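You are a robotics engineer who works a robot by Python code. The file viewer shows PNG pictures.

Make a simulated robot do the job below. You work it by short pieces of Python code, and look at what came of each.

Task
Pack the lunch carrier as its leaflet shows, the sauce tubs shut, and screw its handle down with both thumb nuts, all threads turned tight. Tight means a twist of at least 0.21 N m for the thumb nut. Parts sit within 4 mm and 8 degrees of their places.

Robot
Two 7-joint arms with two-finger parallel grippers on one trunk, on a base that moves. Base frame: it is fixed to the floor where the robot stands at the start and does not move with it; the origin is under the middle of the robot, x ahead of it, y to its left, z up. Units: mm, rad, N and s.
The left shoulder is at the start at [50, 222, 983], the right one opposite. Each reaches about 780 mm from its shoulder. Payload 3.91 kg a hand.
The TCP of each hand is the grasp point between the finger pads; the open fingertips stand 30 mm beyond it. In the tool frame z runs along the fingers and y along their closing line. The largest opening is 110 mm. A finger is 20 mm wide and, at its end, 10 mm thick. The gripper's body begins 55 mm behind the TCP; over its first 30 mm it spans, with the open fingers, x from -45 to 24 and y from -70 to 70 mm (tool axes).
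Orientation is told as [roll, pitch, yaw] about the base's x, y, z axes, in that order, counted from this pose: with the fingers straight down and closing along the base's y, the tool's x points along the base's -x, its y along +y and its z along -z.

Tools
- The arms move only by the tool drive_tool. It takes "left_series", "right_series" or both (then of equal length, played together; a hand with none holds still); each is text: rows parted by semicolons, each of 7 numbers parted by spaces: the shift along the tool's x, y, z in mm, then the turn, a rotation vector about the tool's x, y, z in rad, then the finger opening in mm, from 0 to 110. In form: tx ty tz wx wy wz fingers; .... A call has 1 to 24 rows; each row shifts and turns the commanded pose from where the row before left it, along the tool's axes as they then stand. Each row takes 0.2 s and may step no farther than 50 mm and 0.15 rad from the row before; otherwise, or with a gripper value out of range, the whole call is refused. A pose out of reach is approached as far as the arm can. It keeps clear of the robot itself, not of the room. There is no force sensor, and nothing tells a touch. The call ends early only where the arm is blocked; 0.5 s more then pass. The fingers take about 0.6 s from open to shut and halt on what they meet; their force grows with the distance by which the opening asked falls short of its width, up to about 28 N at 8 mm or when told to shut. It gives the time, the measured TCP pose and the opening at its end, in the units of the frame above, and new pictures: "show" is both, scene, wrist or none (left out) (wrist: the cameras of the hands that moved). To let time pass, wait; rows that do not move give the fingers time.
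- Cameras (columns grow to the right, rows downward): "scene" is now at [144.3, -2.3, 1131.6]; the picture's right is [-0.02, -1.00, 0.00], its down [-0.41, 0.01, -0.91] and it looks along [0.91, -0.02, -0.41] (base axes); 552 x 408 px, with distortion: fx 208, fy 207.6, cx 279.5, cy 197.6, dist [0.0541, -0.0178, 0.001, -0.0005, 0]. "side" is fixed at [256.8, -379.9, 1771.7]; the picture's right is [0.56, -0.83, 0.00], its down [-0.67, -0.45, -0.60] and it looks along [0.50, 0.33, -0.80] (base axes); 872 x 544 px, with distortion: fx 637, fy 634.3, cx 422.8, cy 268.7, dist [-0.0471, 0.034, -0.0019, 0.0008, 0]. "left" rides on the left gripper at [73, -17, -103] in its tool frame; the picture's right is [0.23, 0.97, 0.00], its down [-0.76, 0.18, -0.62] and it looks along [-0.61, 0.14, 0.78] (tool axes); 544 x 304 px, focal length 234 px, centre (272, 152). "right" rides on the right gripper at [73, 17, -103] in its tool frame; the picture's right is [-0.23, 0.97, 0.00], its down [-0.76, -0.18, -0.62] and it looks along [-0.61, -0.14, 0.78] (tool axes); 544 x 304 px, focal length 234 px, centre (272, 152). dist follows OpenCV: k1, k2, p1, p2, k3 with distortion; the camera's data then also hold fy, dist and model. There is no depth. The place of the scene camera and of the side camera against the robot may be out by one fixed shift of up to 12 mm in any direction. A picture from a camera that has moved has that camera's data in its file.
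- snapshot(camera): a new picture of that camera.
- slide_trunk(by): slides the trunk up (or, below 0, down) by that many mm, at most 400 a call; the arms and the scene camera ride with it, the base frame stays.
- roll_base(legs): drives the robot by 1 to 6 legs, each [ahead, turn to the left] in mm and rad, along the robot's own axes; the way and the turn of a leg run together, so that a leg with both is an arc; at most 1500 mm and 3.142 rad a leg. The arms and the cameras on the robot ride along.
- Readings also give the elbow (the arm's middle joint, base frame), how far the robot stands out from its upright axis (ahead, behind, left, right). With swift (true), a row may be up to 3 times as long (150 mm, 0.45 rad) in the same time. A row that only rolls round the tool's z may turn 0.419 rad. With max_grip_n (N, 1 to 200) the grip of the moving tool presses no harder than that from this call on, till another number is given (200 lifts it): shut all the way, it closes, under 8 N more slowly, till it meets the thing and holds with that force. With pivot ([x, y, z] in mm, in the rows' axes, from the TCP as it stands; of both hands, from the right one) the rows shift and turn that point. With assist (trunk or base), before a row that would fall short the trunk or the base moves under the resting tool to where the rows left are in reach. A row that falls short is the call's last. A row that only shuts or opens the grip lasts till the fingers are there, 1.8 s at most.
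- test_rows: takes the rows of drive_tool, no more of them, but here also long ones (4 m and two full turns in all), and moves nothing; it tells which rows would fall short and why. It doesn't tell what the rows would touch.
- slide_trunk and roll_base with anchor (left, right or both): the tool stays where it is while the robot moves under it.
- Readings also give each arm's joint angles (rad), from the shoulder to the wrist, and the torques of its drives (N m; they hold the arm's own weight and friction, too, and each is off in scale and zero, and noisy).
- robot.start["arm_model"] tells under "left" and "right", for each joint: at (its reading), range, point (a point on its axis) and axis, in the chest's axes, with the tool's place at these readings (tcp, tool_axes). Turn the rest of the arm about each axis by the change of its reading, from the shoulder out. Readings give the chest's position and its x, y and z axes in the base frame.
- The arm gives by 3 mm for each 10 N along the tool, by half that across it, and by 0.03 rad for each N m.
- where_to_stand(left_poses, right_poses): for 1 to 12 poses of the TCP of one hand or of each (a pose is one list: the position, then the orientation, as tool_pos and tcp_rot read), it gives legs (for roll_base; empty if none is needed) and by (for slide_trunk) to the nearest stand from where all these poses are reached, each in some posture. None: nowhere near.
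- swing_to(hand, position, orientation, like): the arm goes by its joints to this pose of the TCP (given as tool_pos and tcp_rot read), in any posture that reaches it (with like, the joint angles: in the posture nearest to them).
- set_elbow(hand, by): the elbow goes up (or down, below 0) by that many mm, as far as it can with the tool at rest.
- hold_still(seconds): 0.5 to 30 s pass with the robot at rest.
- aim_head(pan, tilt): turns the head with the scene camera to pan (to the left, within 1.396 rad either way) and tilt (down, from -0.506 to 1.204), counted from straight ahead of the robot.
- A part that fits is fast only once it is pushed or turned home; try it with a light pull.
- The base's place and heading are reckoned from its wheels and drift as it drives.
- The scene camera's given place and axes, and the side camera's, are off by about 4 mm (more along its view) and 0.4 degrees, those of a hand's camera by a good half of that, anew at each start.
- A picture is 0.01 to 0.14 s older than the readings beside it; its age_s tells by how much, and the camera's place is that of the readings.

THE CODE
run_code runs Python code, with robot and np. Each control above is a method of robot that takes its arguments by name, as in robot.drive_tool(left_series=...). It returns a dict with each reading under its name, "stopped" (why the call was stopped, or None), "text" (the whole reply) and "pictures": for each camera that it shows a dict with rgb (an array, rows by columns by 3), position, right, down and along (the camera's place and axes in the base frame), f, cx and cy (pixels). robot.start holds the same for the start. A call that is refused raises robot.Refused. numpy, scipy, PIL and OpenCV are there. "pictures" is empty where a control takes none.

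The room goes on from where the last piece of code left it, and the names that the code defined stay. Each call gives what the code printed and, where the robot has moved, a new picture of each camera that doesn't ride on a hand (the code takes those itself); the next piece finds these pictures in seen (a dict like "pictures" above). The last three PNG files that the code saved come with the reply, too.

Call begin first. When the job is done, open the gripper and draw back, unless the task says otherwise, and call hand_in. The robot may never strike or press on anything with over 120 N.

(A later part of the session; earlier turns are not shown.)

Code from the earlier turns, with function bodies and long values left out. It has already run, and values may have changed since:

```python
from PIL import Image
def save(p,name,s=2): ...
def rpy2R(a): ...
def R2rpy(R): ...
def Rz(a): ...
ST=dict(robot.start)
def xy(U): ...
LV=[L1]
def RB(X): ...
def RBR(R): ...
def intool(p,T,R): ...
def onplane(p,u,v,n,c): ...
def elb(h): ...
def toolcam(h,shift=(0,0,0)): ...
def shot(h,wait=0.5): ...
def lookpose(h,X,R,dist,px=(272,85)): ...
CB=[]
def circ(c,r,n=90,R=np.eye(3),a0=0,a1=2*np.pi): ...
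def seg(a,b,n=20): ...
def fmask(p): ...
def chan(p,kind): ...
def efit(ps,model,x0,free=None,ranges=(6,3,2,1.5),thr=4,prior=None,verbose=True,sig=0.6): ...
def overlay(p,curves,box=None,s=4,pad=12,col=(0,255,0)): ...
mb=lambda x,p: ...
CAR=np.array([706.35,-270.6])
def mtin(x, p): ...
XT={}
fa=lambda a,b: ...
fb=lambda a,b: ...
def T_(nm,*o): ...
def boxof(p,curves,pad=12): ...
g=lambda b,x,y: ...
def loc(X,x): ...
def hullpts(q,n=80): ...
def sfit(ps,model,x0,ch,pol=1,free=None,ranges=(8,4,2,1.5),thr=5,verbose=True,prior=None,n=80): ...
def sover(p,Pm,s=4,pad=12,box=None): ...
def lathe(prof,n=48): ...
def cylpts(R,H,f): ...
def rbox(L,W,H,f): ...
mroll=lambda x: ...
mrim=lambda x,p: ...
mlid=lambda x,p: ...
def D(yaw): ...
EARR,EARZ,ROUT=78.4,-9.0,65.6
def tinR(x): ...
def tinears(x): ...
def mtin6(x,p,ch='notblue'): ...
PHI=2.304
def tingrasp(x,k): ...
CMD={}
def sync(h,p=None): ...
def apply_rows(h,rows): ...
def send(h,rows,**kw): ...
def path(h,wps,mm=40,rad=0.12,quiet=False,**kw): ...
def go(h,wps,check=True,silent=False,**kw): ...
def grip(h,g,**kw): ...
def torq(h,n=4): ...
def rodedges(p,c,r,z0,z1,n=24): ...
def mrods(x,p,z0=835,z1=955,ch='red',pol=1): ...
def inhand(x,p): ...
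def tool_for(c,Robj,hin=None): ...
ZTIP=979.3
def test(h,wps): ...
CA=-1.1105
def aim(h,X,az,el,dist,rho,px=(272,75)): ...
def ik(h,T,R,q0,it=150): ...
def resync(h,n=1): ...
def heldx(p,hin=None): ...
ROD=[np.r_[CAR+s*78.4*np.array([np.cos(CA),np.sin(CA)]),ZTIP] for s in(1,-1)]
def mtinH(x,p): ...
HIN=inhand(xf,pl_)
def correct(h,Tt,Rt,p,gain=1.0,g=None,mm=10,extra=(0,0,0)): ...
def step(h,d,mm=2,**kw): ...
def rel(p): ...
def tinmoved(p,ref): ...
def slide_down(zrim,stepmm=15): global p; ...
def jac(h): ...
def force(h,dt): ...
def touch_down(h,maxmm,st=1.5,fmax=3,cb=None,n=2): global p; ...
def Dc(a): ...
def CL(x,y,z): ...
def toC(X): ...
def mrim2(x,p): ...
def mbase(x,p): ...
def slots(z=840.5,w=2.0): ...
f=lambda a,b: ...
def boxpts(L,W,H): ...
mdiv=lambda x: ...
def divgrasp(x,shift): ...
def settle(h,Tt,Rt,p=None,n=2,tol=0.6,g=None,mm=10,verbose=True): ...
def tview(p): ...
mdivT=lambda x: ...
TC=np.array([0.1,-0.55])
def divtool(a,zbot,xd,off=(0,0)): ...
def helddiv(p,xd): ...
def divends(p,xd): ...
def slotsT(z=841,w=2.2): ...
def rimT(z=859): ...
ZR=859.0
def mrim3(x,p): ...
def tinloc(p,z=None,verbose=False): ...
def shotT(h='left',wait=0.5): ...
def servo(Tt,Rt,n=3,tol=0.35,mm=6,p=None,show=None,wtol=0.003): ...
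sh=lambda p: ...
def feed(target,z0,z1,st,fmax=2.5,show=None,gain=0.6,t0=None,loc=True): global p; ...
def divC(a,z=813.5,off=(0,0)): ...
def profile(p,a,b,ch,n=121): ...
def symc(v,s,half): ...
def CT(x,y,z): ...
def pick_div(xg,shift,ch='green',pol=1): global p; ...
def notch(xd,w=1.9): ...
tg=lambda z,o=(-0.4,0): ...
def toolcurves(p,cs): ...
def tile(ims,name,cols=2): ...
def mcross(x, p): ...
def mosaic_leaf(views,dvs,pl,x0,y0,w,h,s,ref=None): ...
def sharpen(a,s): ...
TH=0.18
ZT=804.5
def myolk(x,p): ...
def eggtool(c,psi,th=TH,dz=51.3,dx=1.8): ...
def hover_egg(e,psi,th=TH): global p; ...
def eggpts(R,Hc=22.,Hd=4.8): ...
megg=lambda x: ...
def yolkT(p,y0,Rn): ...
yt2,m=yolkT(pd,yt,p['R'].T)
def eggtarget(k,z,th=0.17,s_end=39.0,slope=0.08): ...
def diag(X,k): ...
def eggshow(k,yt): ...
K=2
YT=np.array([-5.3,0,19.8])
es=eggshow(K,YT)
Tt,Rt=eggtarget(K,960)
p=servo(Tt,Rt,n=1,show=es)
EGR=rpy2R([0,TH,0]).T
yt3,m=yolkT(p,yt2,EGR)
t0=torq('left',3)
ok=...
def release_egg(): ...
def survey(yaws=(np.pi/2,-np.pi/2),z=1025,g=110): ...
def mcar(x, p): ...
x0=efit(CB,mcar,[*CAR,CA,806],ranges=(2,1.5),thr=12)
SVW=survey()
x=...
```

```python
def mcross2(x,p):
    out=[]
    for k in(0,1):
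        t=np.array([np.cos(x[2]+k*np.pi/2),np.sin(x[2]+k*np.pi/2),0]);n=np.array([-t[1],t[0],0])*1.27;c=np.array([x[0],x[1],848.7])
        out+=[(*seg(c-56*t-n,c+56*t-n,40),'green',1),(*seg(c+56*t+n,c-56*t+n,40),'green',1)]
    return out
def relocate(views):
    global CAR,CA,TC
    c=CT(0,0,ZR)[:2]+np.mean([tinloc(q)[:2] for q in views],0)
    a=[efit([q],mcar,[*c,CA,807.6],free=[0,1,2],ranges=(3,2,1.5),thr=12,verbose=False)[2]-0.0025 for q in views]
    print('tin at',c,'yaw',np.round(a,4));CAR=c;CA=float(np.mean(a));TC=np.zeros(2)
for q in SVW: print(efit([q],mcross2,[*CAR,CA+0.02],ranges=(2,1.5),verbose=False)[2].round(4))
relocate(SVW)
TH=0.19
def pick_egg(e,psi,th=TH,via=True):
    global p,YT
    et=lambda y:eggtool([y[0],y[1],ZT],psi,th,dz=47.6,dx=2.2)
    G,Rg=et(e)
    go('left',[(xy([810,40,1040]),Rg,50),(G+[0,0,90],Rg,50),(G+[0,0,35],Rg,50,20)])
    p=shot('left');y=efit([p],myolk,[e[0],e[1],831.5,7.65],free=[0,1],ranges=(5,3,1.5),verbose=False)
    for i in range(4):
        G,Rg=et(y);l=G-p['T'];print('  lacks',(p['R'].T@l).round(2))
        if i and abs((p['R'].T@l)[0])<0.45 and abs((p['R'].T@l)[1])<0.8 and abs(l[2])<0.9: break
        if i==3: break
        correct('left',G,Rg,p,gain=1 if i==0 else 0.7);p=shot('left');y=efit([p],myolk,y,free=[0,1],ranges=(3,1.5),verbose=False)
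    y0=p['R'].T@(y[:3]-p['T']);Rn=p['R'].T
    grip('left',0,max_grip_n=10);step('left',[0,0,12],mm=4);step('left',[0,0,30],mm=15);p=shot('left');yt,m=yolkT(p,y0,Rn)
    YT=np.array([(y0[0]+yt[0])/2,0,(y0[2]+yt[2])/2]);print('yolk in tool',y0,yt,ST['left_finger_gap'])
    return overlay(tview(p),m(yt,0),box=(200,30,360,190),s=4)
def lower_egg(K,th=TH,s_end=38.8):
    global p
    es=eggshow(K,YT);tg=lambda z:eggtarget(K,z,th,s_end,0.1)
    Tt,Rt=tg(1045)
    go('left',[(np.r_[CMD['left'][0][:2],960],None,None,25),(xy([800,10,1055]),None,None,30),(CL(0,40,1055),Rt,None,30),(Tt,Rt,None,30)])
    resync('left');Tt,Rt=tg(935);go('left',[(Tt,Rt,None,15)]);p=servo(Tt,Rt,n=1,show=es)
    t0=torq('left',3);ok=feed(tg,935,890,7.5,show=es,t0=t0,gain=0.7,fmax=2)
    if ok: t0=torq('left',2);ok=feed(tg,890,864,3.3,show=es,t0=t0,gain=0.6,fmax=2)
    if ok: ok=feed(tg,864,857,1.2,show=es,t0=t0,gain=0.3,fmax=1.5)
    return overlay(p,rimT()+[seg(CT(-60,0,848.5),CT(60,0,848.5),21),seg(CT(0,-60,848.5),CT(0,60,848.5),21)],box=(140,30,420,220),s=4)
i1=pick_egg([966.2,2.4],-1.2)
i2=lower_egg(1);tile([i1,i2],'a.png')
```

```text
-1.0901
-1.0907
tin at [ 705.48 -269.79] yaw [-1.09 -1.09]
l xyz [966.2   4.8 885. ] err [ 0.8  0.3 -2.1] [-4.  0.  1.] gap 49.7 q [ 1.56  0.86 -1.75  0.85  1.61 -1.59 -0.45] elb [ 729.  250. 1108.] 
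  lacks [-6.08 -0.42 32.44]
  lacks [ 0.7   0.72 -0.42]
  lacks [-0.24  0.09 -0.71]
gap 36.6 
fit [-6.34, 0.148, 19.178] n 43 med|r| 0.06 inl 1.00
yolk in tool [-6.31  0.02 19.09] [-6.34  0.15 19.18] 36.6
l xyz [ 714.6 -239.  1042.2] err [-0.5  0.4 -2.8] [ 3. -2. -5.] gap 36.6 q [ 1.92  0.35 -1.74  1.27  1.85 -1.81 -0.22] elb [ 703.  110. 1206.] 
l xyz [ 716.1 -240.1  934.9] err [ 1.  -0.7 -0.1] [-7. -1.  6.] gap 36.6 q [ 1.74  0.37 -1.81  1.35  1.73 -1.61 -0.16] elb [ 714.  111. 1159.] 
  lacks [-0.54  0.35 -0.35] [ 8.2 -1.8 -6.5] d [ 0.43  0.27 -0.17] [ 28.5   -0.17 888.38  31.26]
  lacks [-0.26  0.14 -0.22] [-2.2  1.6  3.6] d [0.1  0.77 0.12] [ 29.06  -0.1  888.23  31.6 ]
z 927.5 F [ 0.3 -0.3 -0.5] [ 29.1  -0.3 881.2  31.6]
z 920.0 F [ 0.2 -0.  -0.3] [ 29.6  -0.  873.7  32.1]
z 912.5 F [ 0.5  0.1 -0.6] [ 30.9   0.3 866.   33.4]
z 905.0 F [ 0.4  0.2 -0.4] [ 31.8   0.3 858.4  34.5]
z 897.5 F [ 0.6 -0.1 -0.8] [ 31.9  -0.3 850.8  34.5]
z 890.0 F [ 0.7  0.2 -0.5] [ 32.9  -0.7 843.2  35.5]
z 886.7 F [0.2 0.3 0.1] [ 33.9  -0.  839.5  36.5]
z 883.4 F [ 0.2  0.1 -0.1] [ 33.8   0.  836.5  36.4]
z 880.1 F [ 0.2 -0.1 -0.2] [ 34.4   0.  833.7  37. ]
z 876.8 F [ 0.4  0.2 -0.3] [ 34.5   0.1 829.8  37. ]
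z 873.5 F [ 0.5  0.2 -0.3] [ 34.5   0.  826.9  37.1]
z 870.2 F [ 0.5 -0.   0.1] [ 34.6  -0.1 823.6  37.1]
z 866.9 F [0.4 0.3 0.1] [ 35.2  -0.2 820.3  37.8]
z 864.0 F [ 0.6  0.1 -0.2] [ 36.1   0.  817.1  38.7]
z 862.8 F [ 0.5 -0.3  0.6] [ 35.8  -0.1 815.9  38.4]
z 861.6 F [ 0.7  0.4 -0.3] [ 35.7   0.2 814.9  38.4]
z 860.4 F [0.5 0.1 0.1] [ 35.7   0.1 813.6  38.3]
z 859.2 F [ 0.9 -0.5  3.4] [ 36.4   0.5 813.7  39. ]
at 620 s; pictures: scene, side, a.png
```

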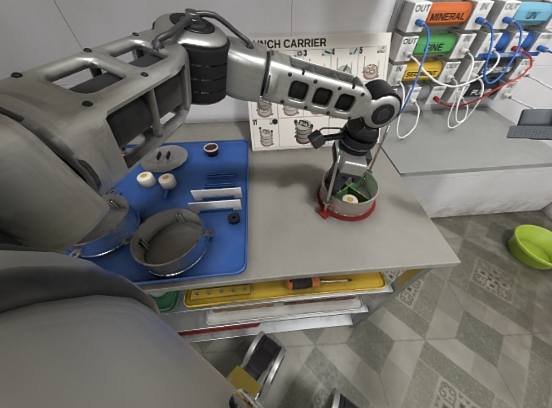

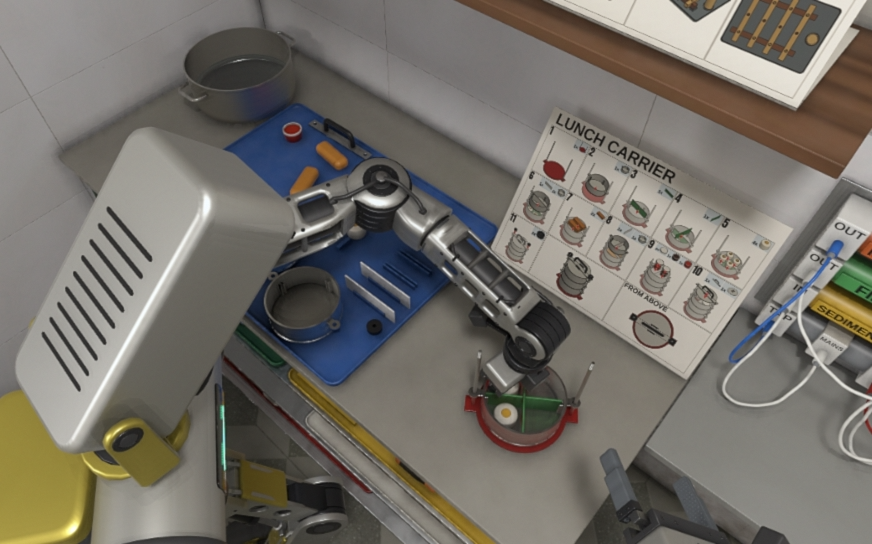

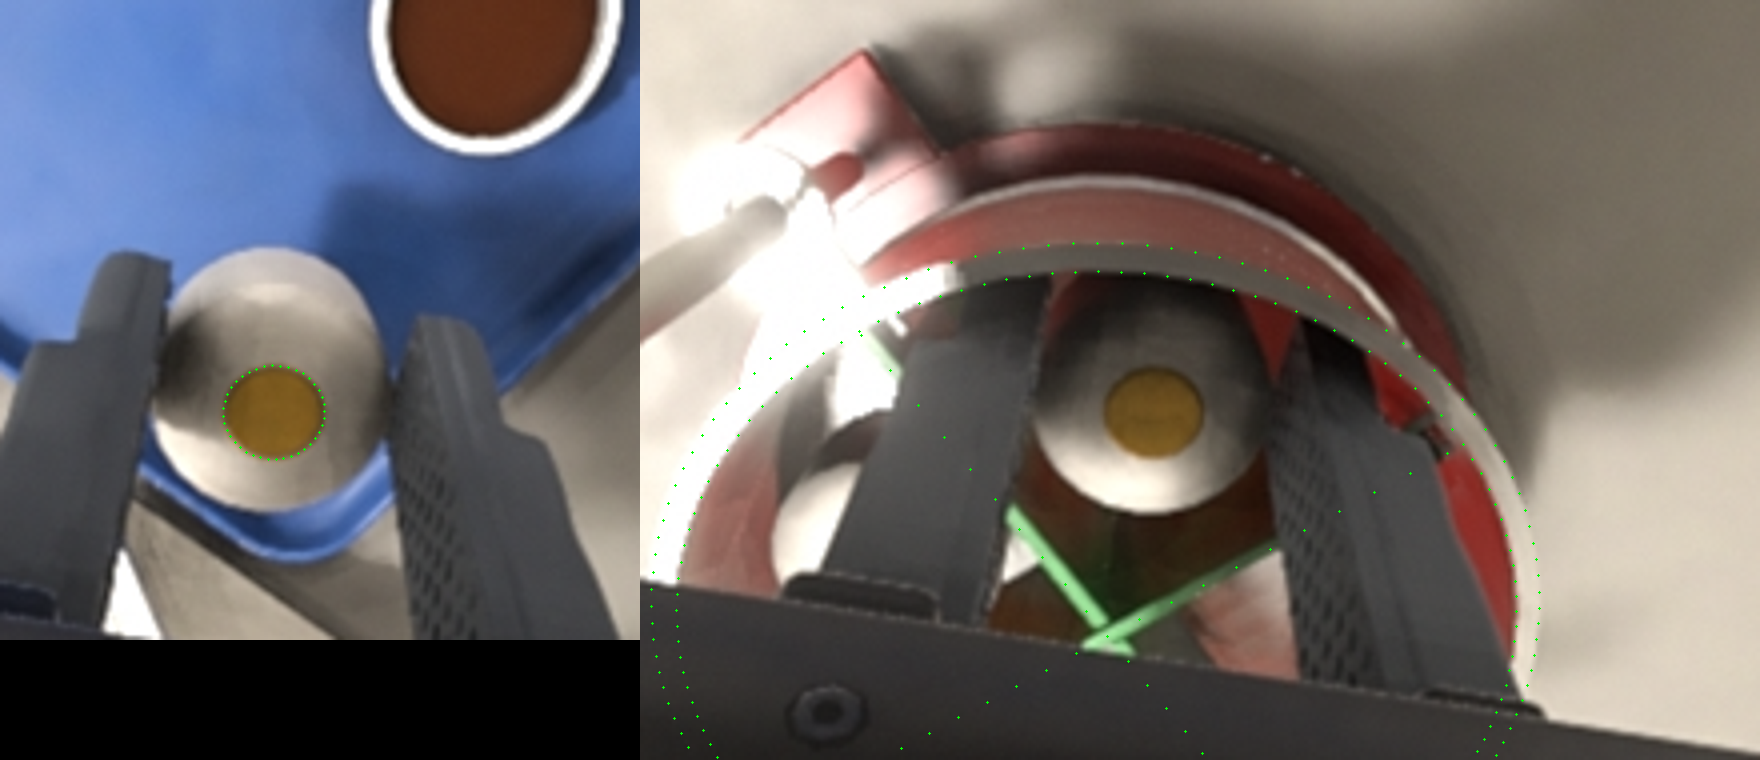

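```python
release_egg()
def eggs_now(views,ks):
    for k in ks:
        a=np.pi/4+k*np.pi/2;r=[]
        for q in views:
            d=tinloc(q);y=efit([q],myolk,[*(CT(36*np.cos(a),36*np.sin(a),840.5)+d),7.65],free=[0,1],ranges=(4,2,1.5),verbose=False);r.append((toC(y[:3]-d)-[*TC,0])[:2])
        m=np.mean(r,0);print('egg',k,m,'off %.1f'%np.linalg.norm(m-34.9*np.array([np.cos(a),np.sin(a)])))
SVW=survey((-np.pi/2,np.pi/2));relocate(SVW);eggs_now(SVW,(1,2))
for k in(0,3): print(k,test('left',[(CL(0,40,1055),Dc(0),None),(*eggtarget(k,1045,TH),None),(*eggtarget(k,860,TH),None)]))
i1=pick_egg([852.0,182.5],-1.2)
i2=lower_egg(0);tile([i1,i2],'a.png')
```

```text
gap 39.1 
F [ 0.5   0.05 -0.18]
F [0.2 0.2 0.2]
F [ 0.6  0.2 -0. ]
F [0.2 0.1 0.2]
tin at [ 706.52 -269.59] yaw [-1.09 -1.1 ]
egg 1 [-25.54  26.19] off 1.7
egg 2 [-26.22 -26.2 ] off 2.2
0 every row is in reach
3 every row is in reach
l xyz [850.4 185.2 884.6] err [-0.8  0.6 -2.5] [-8.  3.  3.] gap 50.1 q [ 1.7   1.64 -1.82  1.74  1.49 -1.63 -0.33] elb [ 606.  445. 1108.] 
  lacks [-6.58  0.97 32.4 ]
  lacks [ 0.17  0.12 -0.02]
gap 36.2 
fit [-5.888, 0.106, 19.709] n 43 med|r| 0.06 inl 1.00
yolk in tool [-5.94  0.19 19.78] [-5.89  0.11 19.71] 36.1
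l xyz [ 736.1 -278.5 1044.1] err [-0.8  0.8 -0.9] [-4.  3.  6.] gap 36.2 q [ 1.87  0.37 -1.66  1.29  1.65 -1.63 -1.77] elb [ 710.  116. 1196.] 
l xyz [ 739.4 -281.   934.6] err [ 2.5 -1.7 -0.4] [-2. -6. -2.] gap 36.2 q [ 1.71  0.4  -1.75  1.38  1.53 -1.44 -1.7 ] elb [ 718.  117. 1147.] 
  lacks [-0.79 -0.51 -0.27] [5.1 5.1 0.7] d [ 1.24 -1.29 -0.01] [ 30.86  -0.27 887.75  32.81]
  lacks [-0.48 -0.19 -0.36] [ 2.5 -3.6  1.8] d [ 0.11  0.16 -0.86] [ 30.23  -0.27 887.86  32.37]
z 927.5 F [ 0.1 -0.3 -0.3] [ 30.3   0.2 881.5  32.4]
z 920.0 F [ 0.7 -0.1 -0.3] [ 30.5   0.1 873.   32.6]
z 912.5 F [ 0.3 -0.2 -0.7] [ 31.2   0.3 865.5  33.3]
z 905.0 F [ 0.2 -0.1 -0.3] [ 31.5  -0.1 858.8  33.4]
z 897.5 F [ 0.5  0.  -0.5] [ 33.   -0.7 850.6  35. ]
z 890.0 F [ 0.7 -0.  -0.7] [ 33.9  -0.3 842.9  35.9]
z 886.7 F [ 0.4  0.1 -0.6] [ 33.1  -0.3 840.   35.1]
z 883.4 F [ 0.4  0.  -0.3] [ 34.1  -0.2 836.8  36.3]
z 880.1 F [ 0.5  0.2 -0.6] [ 35.1   0.5 832.7  37.2]
z 876.8 F [ 0.5  0.2 -0.8] [ 35.3   0.5 829.9  37.4]
z 873.5 F [ 0.5 -0.1 -0.6] [ 34.4  -0.4 826.4  36.6]
z 870.2 F [ 0.2  0.1 -0.3] [ 34.9   0.6 822.3  36.9]
z 866.9 F [ 0.5 -0.1 -0.6] [ 36.3  -0.3 819.9  38.3]
z 864.0 F [ 0.5 -0.  -0.6] [ 36.4  -0.2 816.6  38.4]
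z 862.8 F [ 0.3  0.2 -0.4] [ 36.4  -0.2 815.6  38.4]
z 861.6 F [ 0.8  0.3 -0.7] [ 36.4  -0.2 814.6  38.4]
z 860.4 F [ 0.5  0.  -0.6] [ 36.4   0.7 813.6  38.6]
z 859.2 F [ 1.5 -0.   2.3] [ 37.1   0.  813.1  39.3]
at 700 s; pictures: scene, side, a.png
```

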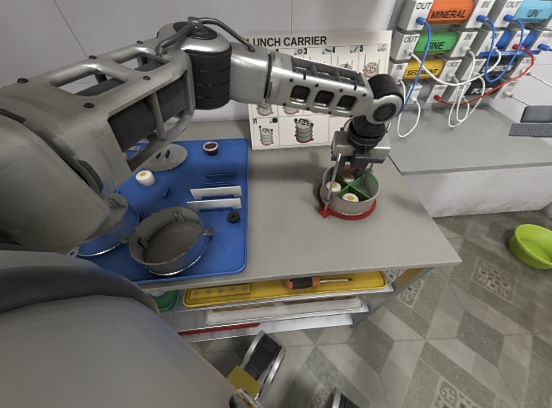

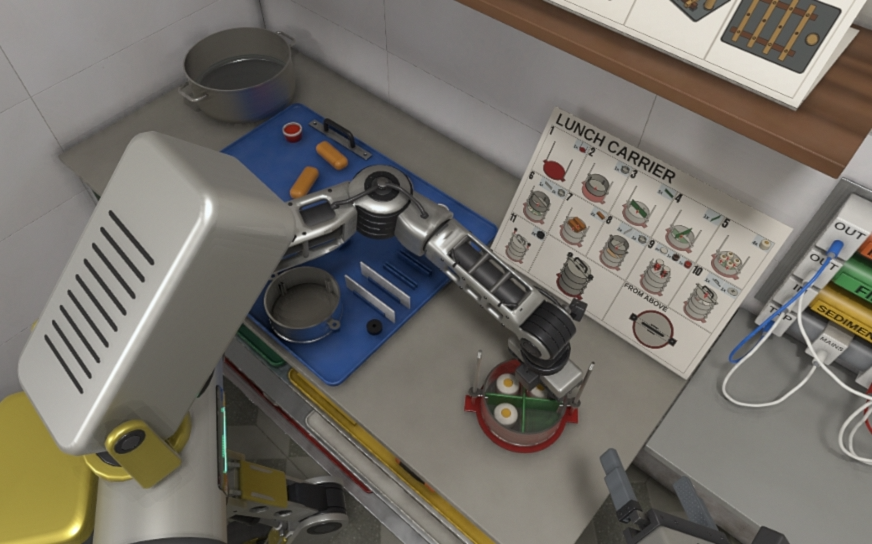

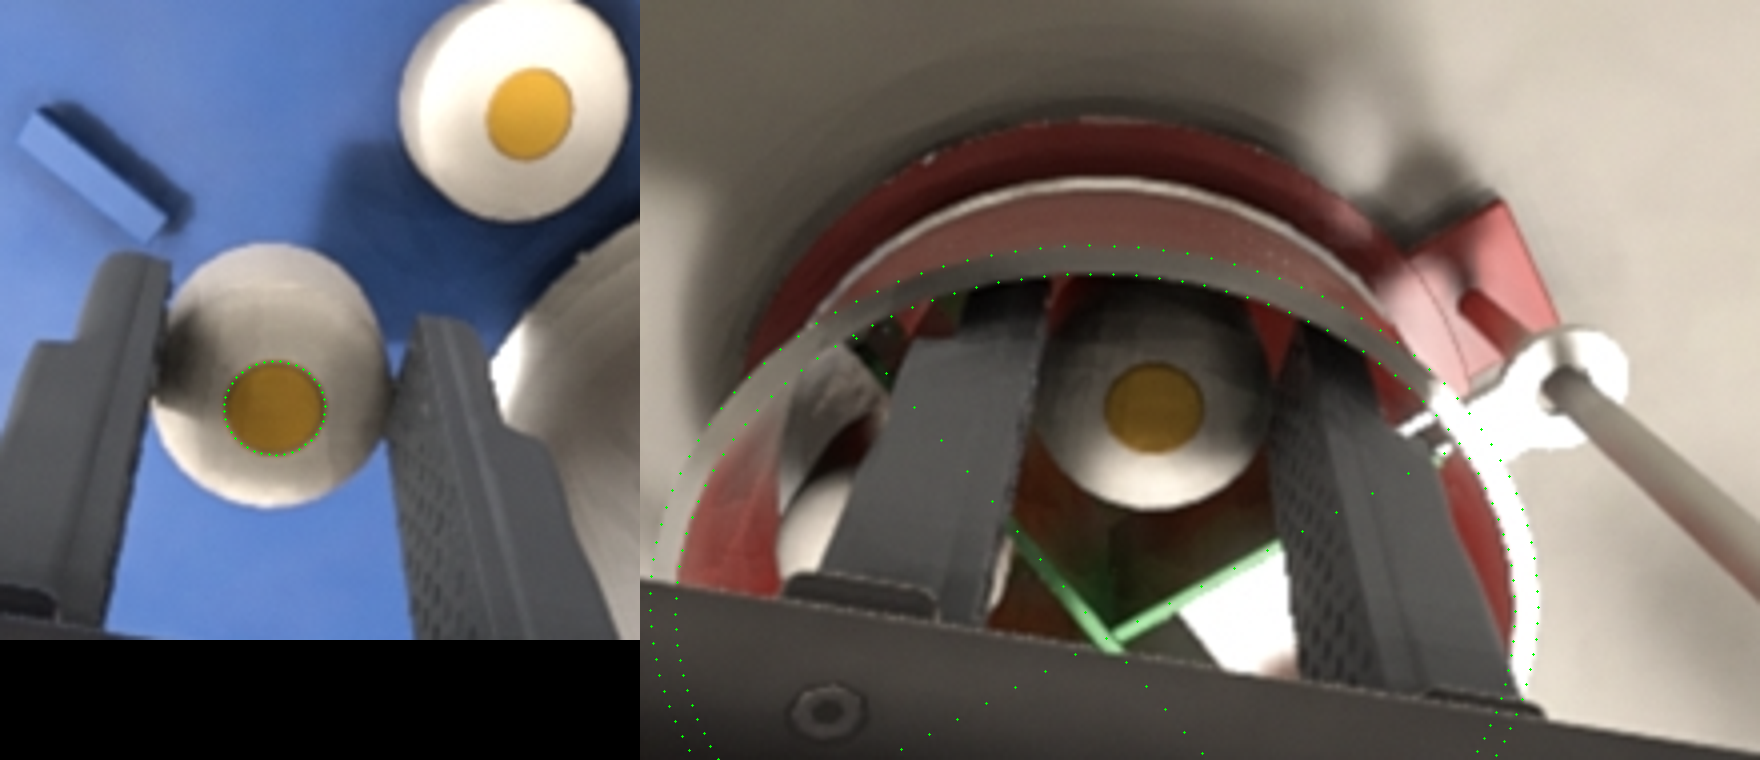

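```python
import inspect
release_egg()
SVW=survey((-np.pi/2,np.pi/2)); relocate(SVW); eggs_now(SVW,(0,1,2))
```

```text
gap 38.8 
F [-0.04 -0.08 -0.78]
F [0.3 0.3 0.1]
F [ 0.3  0.1 -0.3]
F [0.2 0.3 0.1]
tin at [ 706.41 -270.21] yaw [-1.09 -1.1 ]
egg 0 [26.22 26.34] off 2.3
egg 1 [-25.8   26.05] off 1.8
egg 2 [-26.47 -26.49] off 2.6
at 722 s; pictures: scene, side
```

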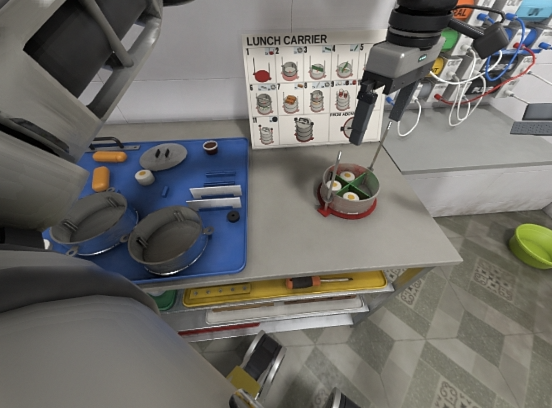

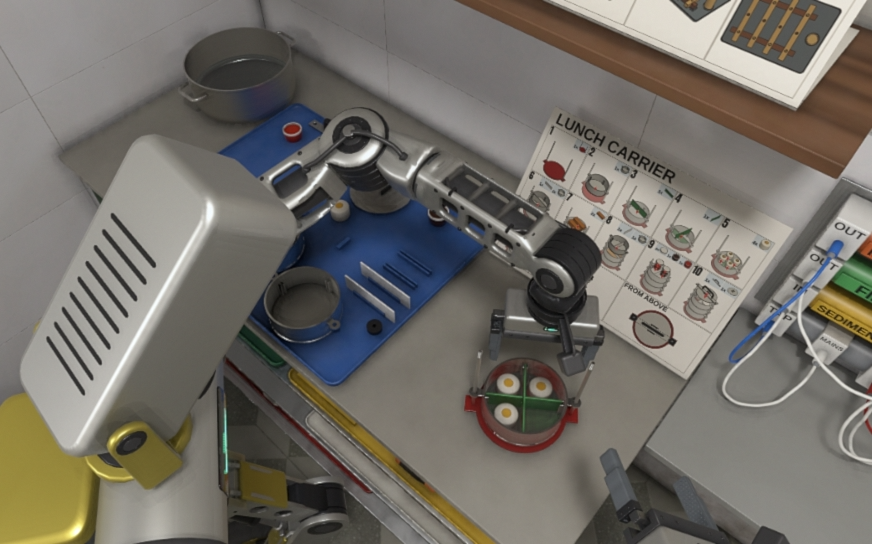

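```python
print(CMD['left'], R2rpy(CMD['left'][1]))
print(CAR,CA)
```

```text
(array([ 695.85, -275.09, 1025.  ]), array([[-0.89, -0.46, -0.  ],
       [-0.46,  0.89,  0.  ],
       [ 0.  , -0.  , -1.  ]])) [0.   0.   0.48]
[ 706.41 -270.21] -1.094810628909054
at 722 s; pictures: none, as the robot has not moved
```

```python
import types
im=pick_egg([871.3,238.9],-1.2);Image.fromarray(im).save('a.png')
Tt,Rt=eggtarget(3,1055,TH,38.8,0.1)
print(R2rpy(Rt),R2rpy(CMD['left'][1]),ST['left_joint angles'])
print(test('left',[(np.r_[CMD['left'][0][:2],960],None,None),(xy([800,10,1055]),None,None),(CL(0,40,1055),Dc(0.6),None),(Tt,Rt,None),(*eggtarget(3,860,TH,38.8,0.1),None)]))
```

```text
l xyz [871.2 239.8 885.2] err [ 0.7 -1.2 -1.9] [-1. -3. -6.] gap 49.7 q [ 1.88  1.72 -1.96  1.63  1.42 -1.66 -0.52] elb [ 593.  456. 1095.] 
  lacks [-4.64 -1.24 32.64]
  lacks [ 0.17  0.52 -0.07]
gap 36.3 
fit [-5.789, 0.124, 19.762] n 43 med|r| 0.06 inl 1.00
yolk in tool [-5.82  0.48 19.77] [-5.79  0.12 19.76] 36.3
[0.   0.19 1.26] [-0.    0.19 -1.2 ] [1.852, 1.728, -1.901, 1.637, 1.429, -1.684, -0.518]
every row is in reach
at 734 s; pictures: scene, side, a.png
```

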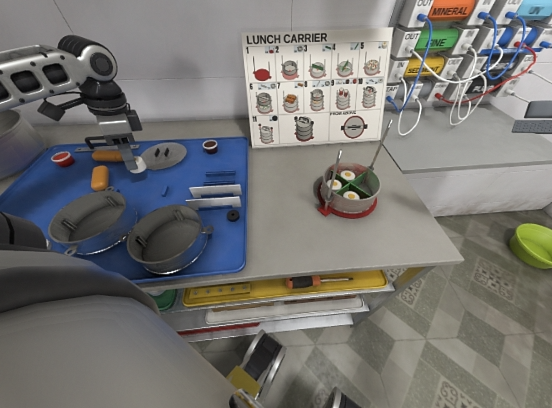

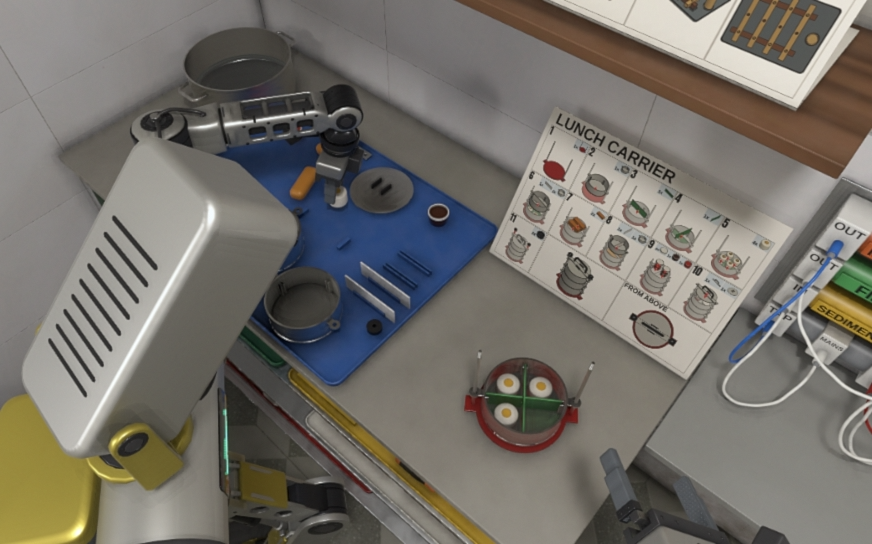

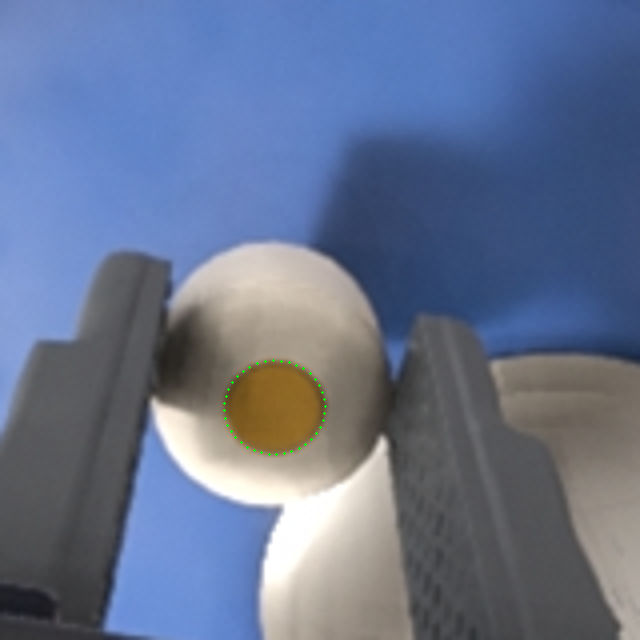

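```python
im=lower_egg(3);Image.fromarray(im).save('a.png');print(ST['left_joint angles'])
```

```text
l xyz [ 696.5 -301.3 1045.2] err [-0.2 -0.7  0.2] [ 2. -4. -4.] gap 36.3 q [ 2.05  0.34 -1.95  1.29  2.11 -1.33  2.86] elb [ 691.  117. 1236.] 
l xyz [ 696.1 -300.3  934.2] err [-0.6  0.3 -0.8] [-1. -2.  3.] gap 36.3 q [ 1.88  0.35 -2.03  1.38  1.98 -1.11  2.92] elb [ 708.  107. 1189.] 
  lacks [1.06 0.8  0.59] [ 1.   2.7 -2.9] d [ 0.78 -0.91 -0.38] [ 29.74  -1.26 886.9   31.7 ]
  lacks [-0.2  -0.49 -0.06] [-1.2 -5.9 -2.6] d [-1.03 -0.55  0.68] [ 29.73   0.36 887.56  31.68]
z 927.5 F [ 0.4 -0.  -0.4] [ 29.8  -0.  880.   31.8]
z 920.0 F [ 0.7 -0.4 -0.8] [ 30.9  -0.1 872.7  32.9]
z 912.5 F [ 0.2 -0.1 -0.3] [ 31.    0.  864.9  33. ]
z 905.0 F [ 0.4 -0.3 -0.5] [ 32.2   0.4 857.2  34.2]
z 897.5 F [ 0.7 -0.2 -1. ] [ 33.3  -0.1 850.1  35.2]
z 890.0 F [ 0.8 -0.2 -0.6] [ 33.3  -0.1 842.9  35.3]
z 886.7 F [-0.1  0.1 -0.1] [ 34.3   0.  839.4  36.3]
z 883.4 F [-0.  -0.1 -0.2] [ 34.4  -0.  835.9  36.3]
z 880.1 F [ 0.3  0.  -0.2] [ 34.3   0.1 833.   36.2]
z 876.8 F [0.2 0.  0.1] [ 35.2  -0.3 828.4  37.3]
z 873.5 F [ 0.4 -0.4 -0.2] [ 35.7   0.2 825.4  37.8]
z 870.2 F [ 0.5 -0.2 -0.3] [ 35.7  -0.2 822.4  37.8]
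z 866.9 F [-0.   0.1 -0. ] [ 35.6  -0.1 819.1  37.5]
z 864.0 F [ 0.3 -0.2 -0.1] [ 35.8  -0.2 815.5  37.6]
z 862.8 F [ 0.3 -0.3 -0.1] [ 36.6  -0.  814.6  38.7]
z 861.6 F [ 0.1 -0.2  0.1] [ 36.7  -0.1 813.6  38.8]
z 860.4 F [0.8 0.  2.7] [ 36.8   0.  813.3  38.6]
[1.74, 0.304, -2.08, 1.319, 1.906, -0.988, 2.92]
at 781 s; pictures: scene, side, a.png
```

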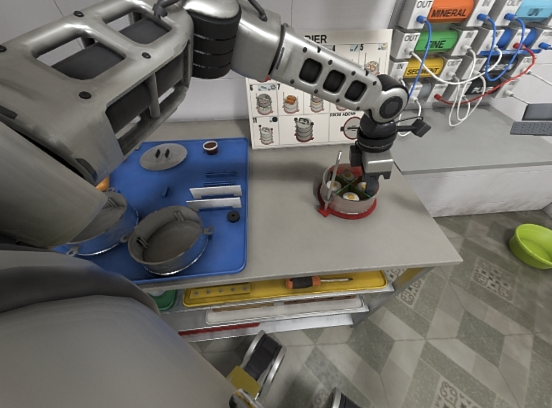

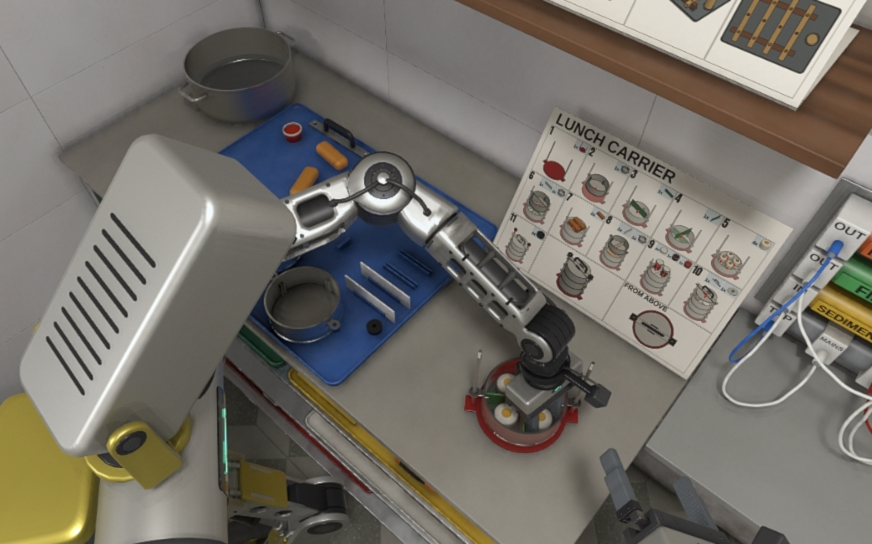

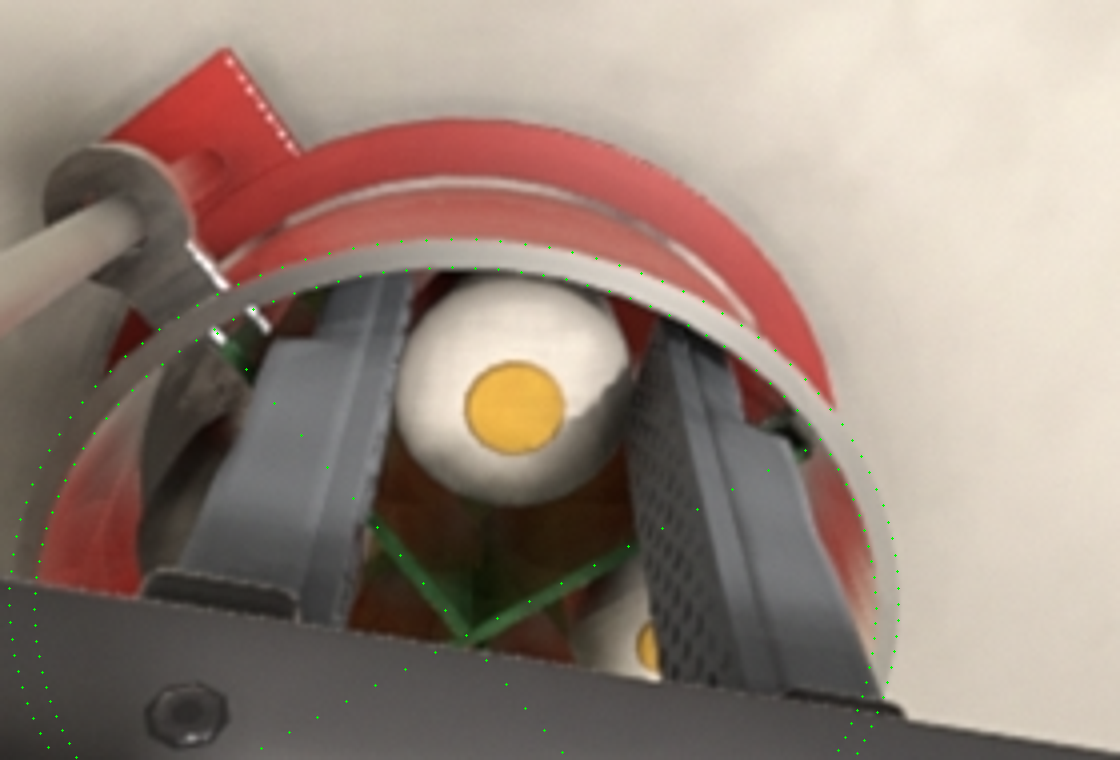

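```python
release_egg()
SVW=survey((np.pi/2,0,-np.pi/2)); relocate(SVW); eggs_now(SVW,(0,1,2,3))
tile([q['rgb'] for q in SVW],'a.png',2)
```

```text
gap 39.3 
F [ 0.13 -0.53 -0.61]
F [-0.3 -0.2 -0.2]
F [-0.3  0.3 -0.1]
F [-0.2  0.5  0.1]
tin at [ 706.32 -270.31] yaw [-1.1  -1.1  -1.09]
egg 0 [26.29 26.39] off 2.3
egg 1 [-25.61  26.05] off 1.7
egg 2 [-26.34 -26.46] off 2.4
egg 3 [ 26.6 -26.1] off 2.4
at 803 s; pictures: scene, side, a.png
```

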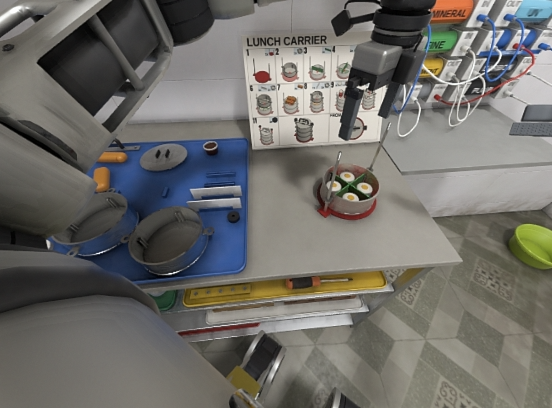

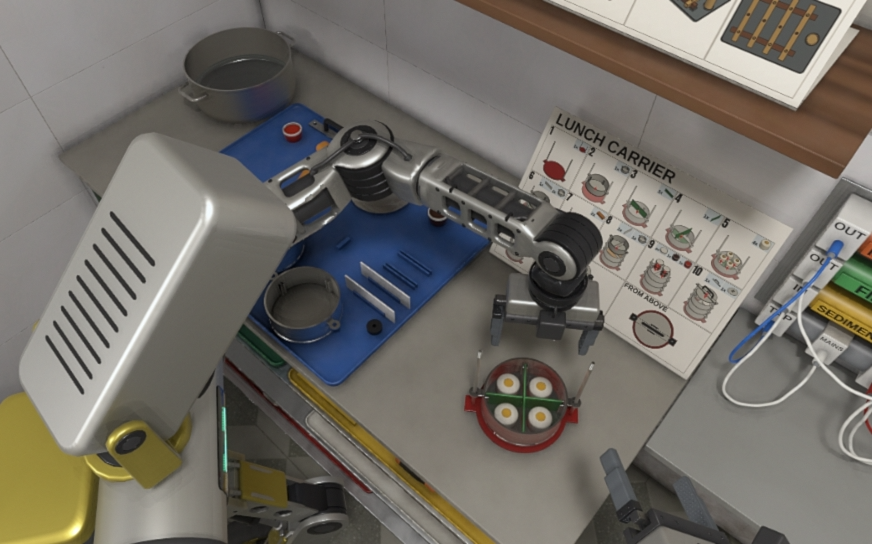

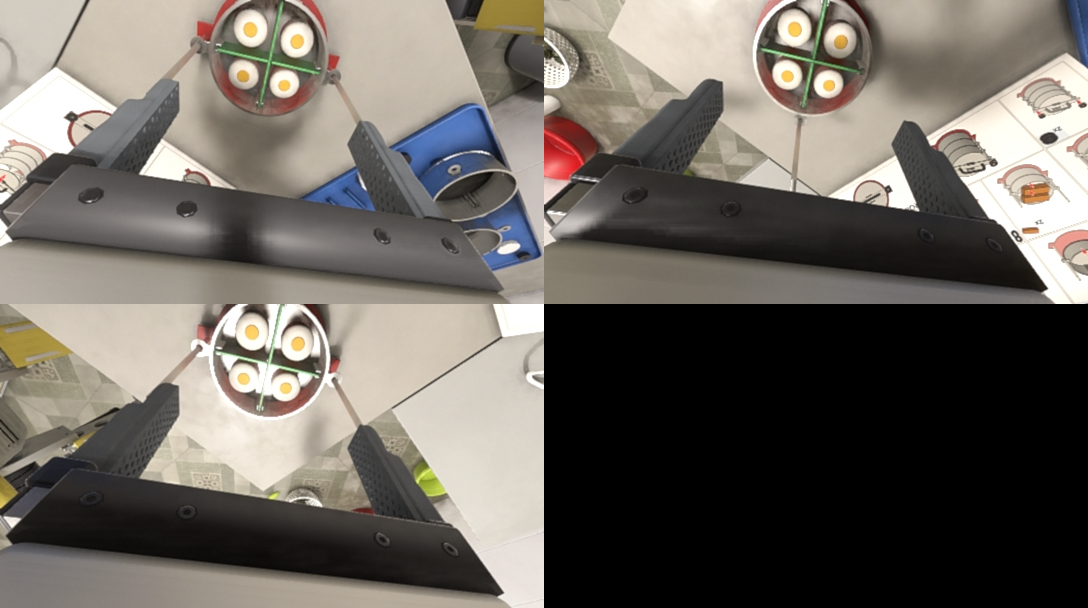

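```python
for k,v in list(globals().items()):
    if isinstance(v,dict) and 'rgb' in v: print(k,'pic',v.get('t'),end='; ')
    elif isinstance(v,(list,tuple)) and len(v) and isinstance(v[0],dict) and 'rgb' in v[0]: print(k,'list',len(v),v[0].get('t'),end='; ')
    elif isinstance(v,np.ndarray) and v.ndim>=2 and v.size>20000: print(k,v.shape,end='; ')
print()
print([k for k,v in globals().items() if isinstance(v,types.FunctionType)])
import os;print(os.listdir('.'))
```

```text
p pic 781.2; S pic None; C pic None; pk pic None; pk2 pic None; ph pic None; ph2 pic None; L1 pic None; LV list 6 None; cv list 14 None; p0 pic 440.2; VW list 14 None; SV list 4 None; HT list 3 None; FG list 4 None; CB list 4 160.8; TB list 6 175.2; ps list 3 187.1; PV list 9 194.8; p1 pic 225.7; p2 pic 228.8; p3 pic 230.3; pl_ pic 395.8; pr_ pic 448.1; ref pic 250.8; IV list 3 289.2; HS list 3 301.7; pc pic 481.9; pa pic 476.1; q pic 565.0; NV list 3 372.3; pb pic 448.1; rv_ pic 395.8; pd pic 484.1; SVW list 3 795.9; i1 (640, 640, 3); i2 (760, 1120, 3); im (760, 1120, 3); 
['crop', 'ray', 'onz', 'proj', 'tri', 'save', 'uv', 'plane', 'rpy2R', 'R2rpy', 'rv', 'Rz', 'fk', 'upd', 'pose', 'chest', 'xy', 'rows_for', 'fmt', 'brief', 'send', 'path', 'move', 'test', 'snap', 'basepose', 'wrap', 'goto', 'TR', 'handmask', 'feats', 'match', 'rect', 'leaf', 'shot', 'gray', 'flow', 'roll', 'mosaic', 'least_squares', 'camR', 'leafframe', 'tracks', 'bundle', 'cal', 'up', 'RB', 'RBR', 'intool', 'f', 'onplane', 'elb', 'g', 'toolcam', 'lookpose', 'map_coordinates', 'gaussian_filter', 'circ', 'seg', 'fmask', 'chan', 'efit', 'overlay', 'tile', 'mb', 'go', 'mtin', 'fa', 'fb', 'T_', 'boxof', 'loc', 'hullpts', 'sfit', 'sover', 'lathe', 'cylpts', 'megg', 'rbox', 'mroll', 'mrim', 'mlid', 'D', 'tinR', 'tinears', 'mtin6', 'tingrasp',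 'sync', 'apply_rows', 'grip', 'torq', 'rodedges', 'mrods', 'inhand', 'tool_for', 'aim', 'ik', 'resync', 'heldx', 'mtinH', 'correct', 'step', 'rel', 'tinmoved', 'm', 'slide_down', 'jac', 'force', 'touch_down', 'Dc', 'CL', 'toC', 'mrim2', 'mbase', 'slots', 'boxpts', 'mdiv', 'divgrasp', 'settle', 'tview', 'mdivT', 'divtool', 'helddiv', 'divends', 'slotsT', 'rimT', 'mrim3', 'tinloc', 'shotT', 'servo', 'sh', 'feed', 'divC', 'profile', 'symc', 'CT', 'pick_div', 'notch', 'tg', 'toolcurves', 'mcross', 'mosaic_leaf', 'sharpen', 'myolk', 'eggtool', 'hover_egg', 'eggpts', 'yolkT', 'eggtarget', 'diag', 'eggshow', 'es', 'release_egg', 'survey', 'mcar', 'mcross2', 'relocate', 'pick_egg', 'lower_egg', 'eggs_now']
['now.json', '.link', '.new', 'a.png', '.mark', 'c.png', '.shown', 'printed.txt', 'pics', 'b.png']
at 803 s; pictures: none, as the robot has not moved
```

```python
tile([np.array(Image.fromarray(q['rgb'][:200,100:460]).resize((900,500),Image.LANCZOS)) for q in LV],'a.png',2)
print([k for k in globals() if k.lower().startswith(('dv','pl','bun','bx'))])
```

```text
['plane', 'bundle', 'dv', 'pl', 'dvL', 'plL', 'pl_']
at 803 s; pictures: a.png
```

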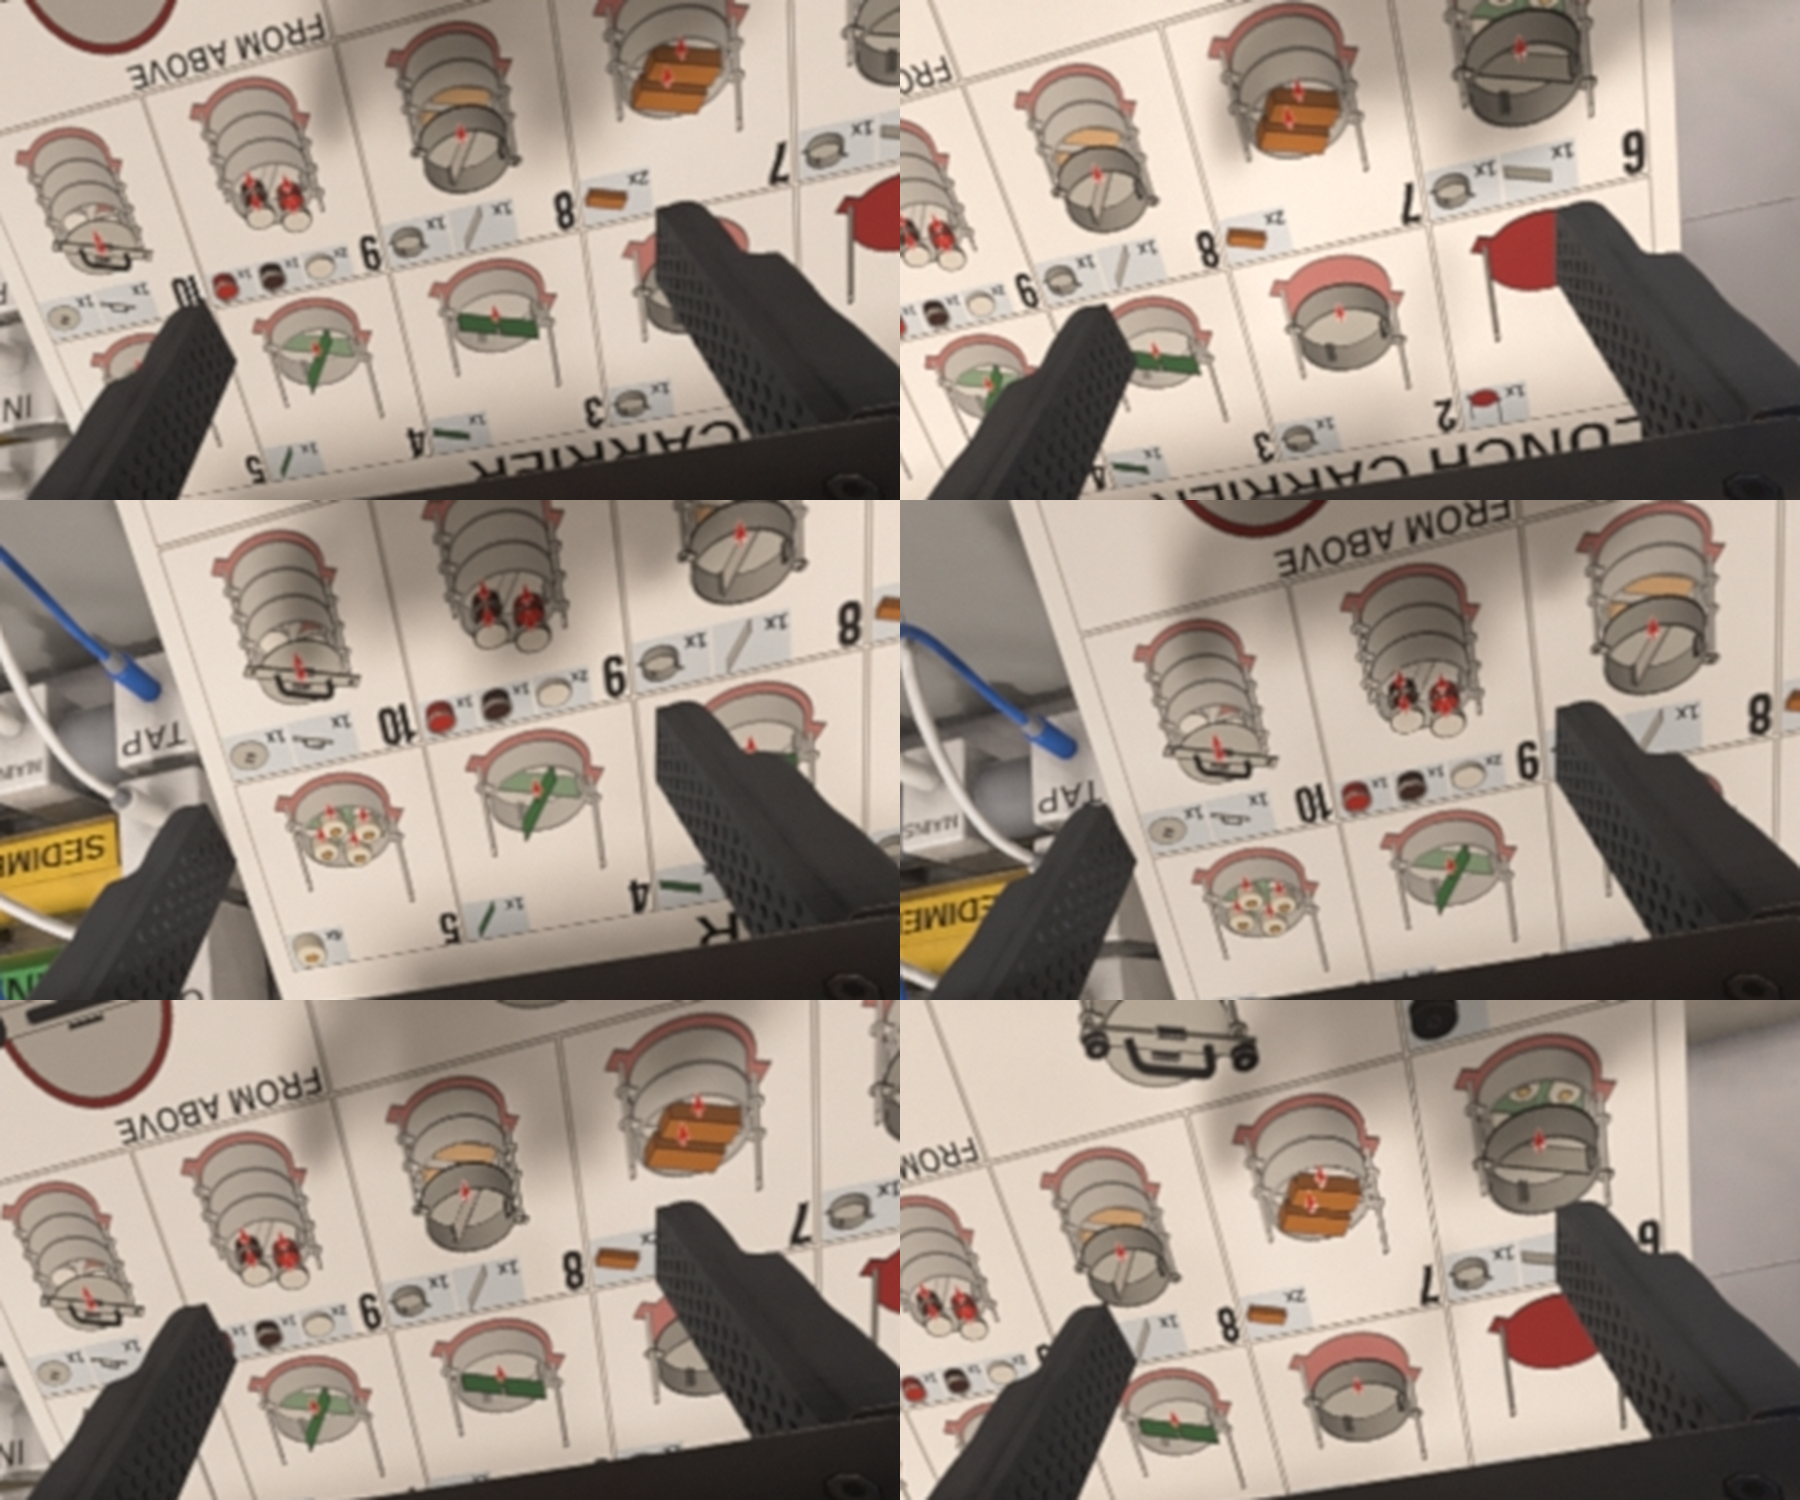

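```python
print(ROD,PHI,EARR,EARZ,ROUT,ZTIP,XT,HIN)
r0=np.r_[CL(-78.4,0,0)[:2],CL(78.4,0,0)[:2],3.0]
for q in SVW:
    for ch,pol in(('red',1),('gray',0)):
        try: x=efit([q],lambda x,p:mrods(x,p,865,960,ch,pol),r0,free=[0,1,2,3],ranges=(3,2,1.5),prior=[3,3,3,3,1],verbose=False);print(ch,toC([*x[:2],0])[:2],toC([*x[2:4],0])[:2])
        except Exception as e: print(e)
x=efit(SVW,lambda x,p:mrods(x,p,865,960,'red',1),r0,free=[0,1,2,3,4],ranges=(3,2,1.5));print(toC([*x[:2],0])[:2],toC([*x[2:4],0])[:2])
tile([overlay(q,mrods(x,q,865,960),box=(130,0,420,200),s=3) for q in SVW],'a.png',2)
```

```text
[array([ 741.18, -340.84,  979.3 ]), array([ 671.52, -200.36,  979.3 ])] 2.304 78.4 -9.0 65.6 979.3 {'B': array([726.85, 295.01, 858.37,  -0.12,  65.6 ,  77.98, 849.4 ,   3.27,   9.23]), 'A': array([855.25, 464.43, 855.95,  -0.08,  66.16,  78.71, 846.74,   3.62,   9.25])} (array([-0.64, 62.79,  4.26]), array([[-0.68,  0.73,  0.  ],
       [ 0.73,  0.68,  0.  ],
       [-0.  ,  0.  , -1.  ]]))
red [-78.76  -0.4 ] [78.62 -0.15]
gray [-88.3    7.77] [82.3   4.96]
red [-78.4   0. ] [78.38 -0.55]
gray [-78.4   0. ] [88.04  0.29]
red [-85.07  -9.63] [78.4 -0. ]
gray [-83.19  -7.03] [86.56 -7.12]
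fit [670.024, -201.06, 740.958, -339.77, 2.673] n 49 med|r| 0.13 inl 0.96
[-78.18  -0.58] [77.61 -1.  ]
at 803 s; pictures: a.png
```

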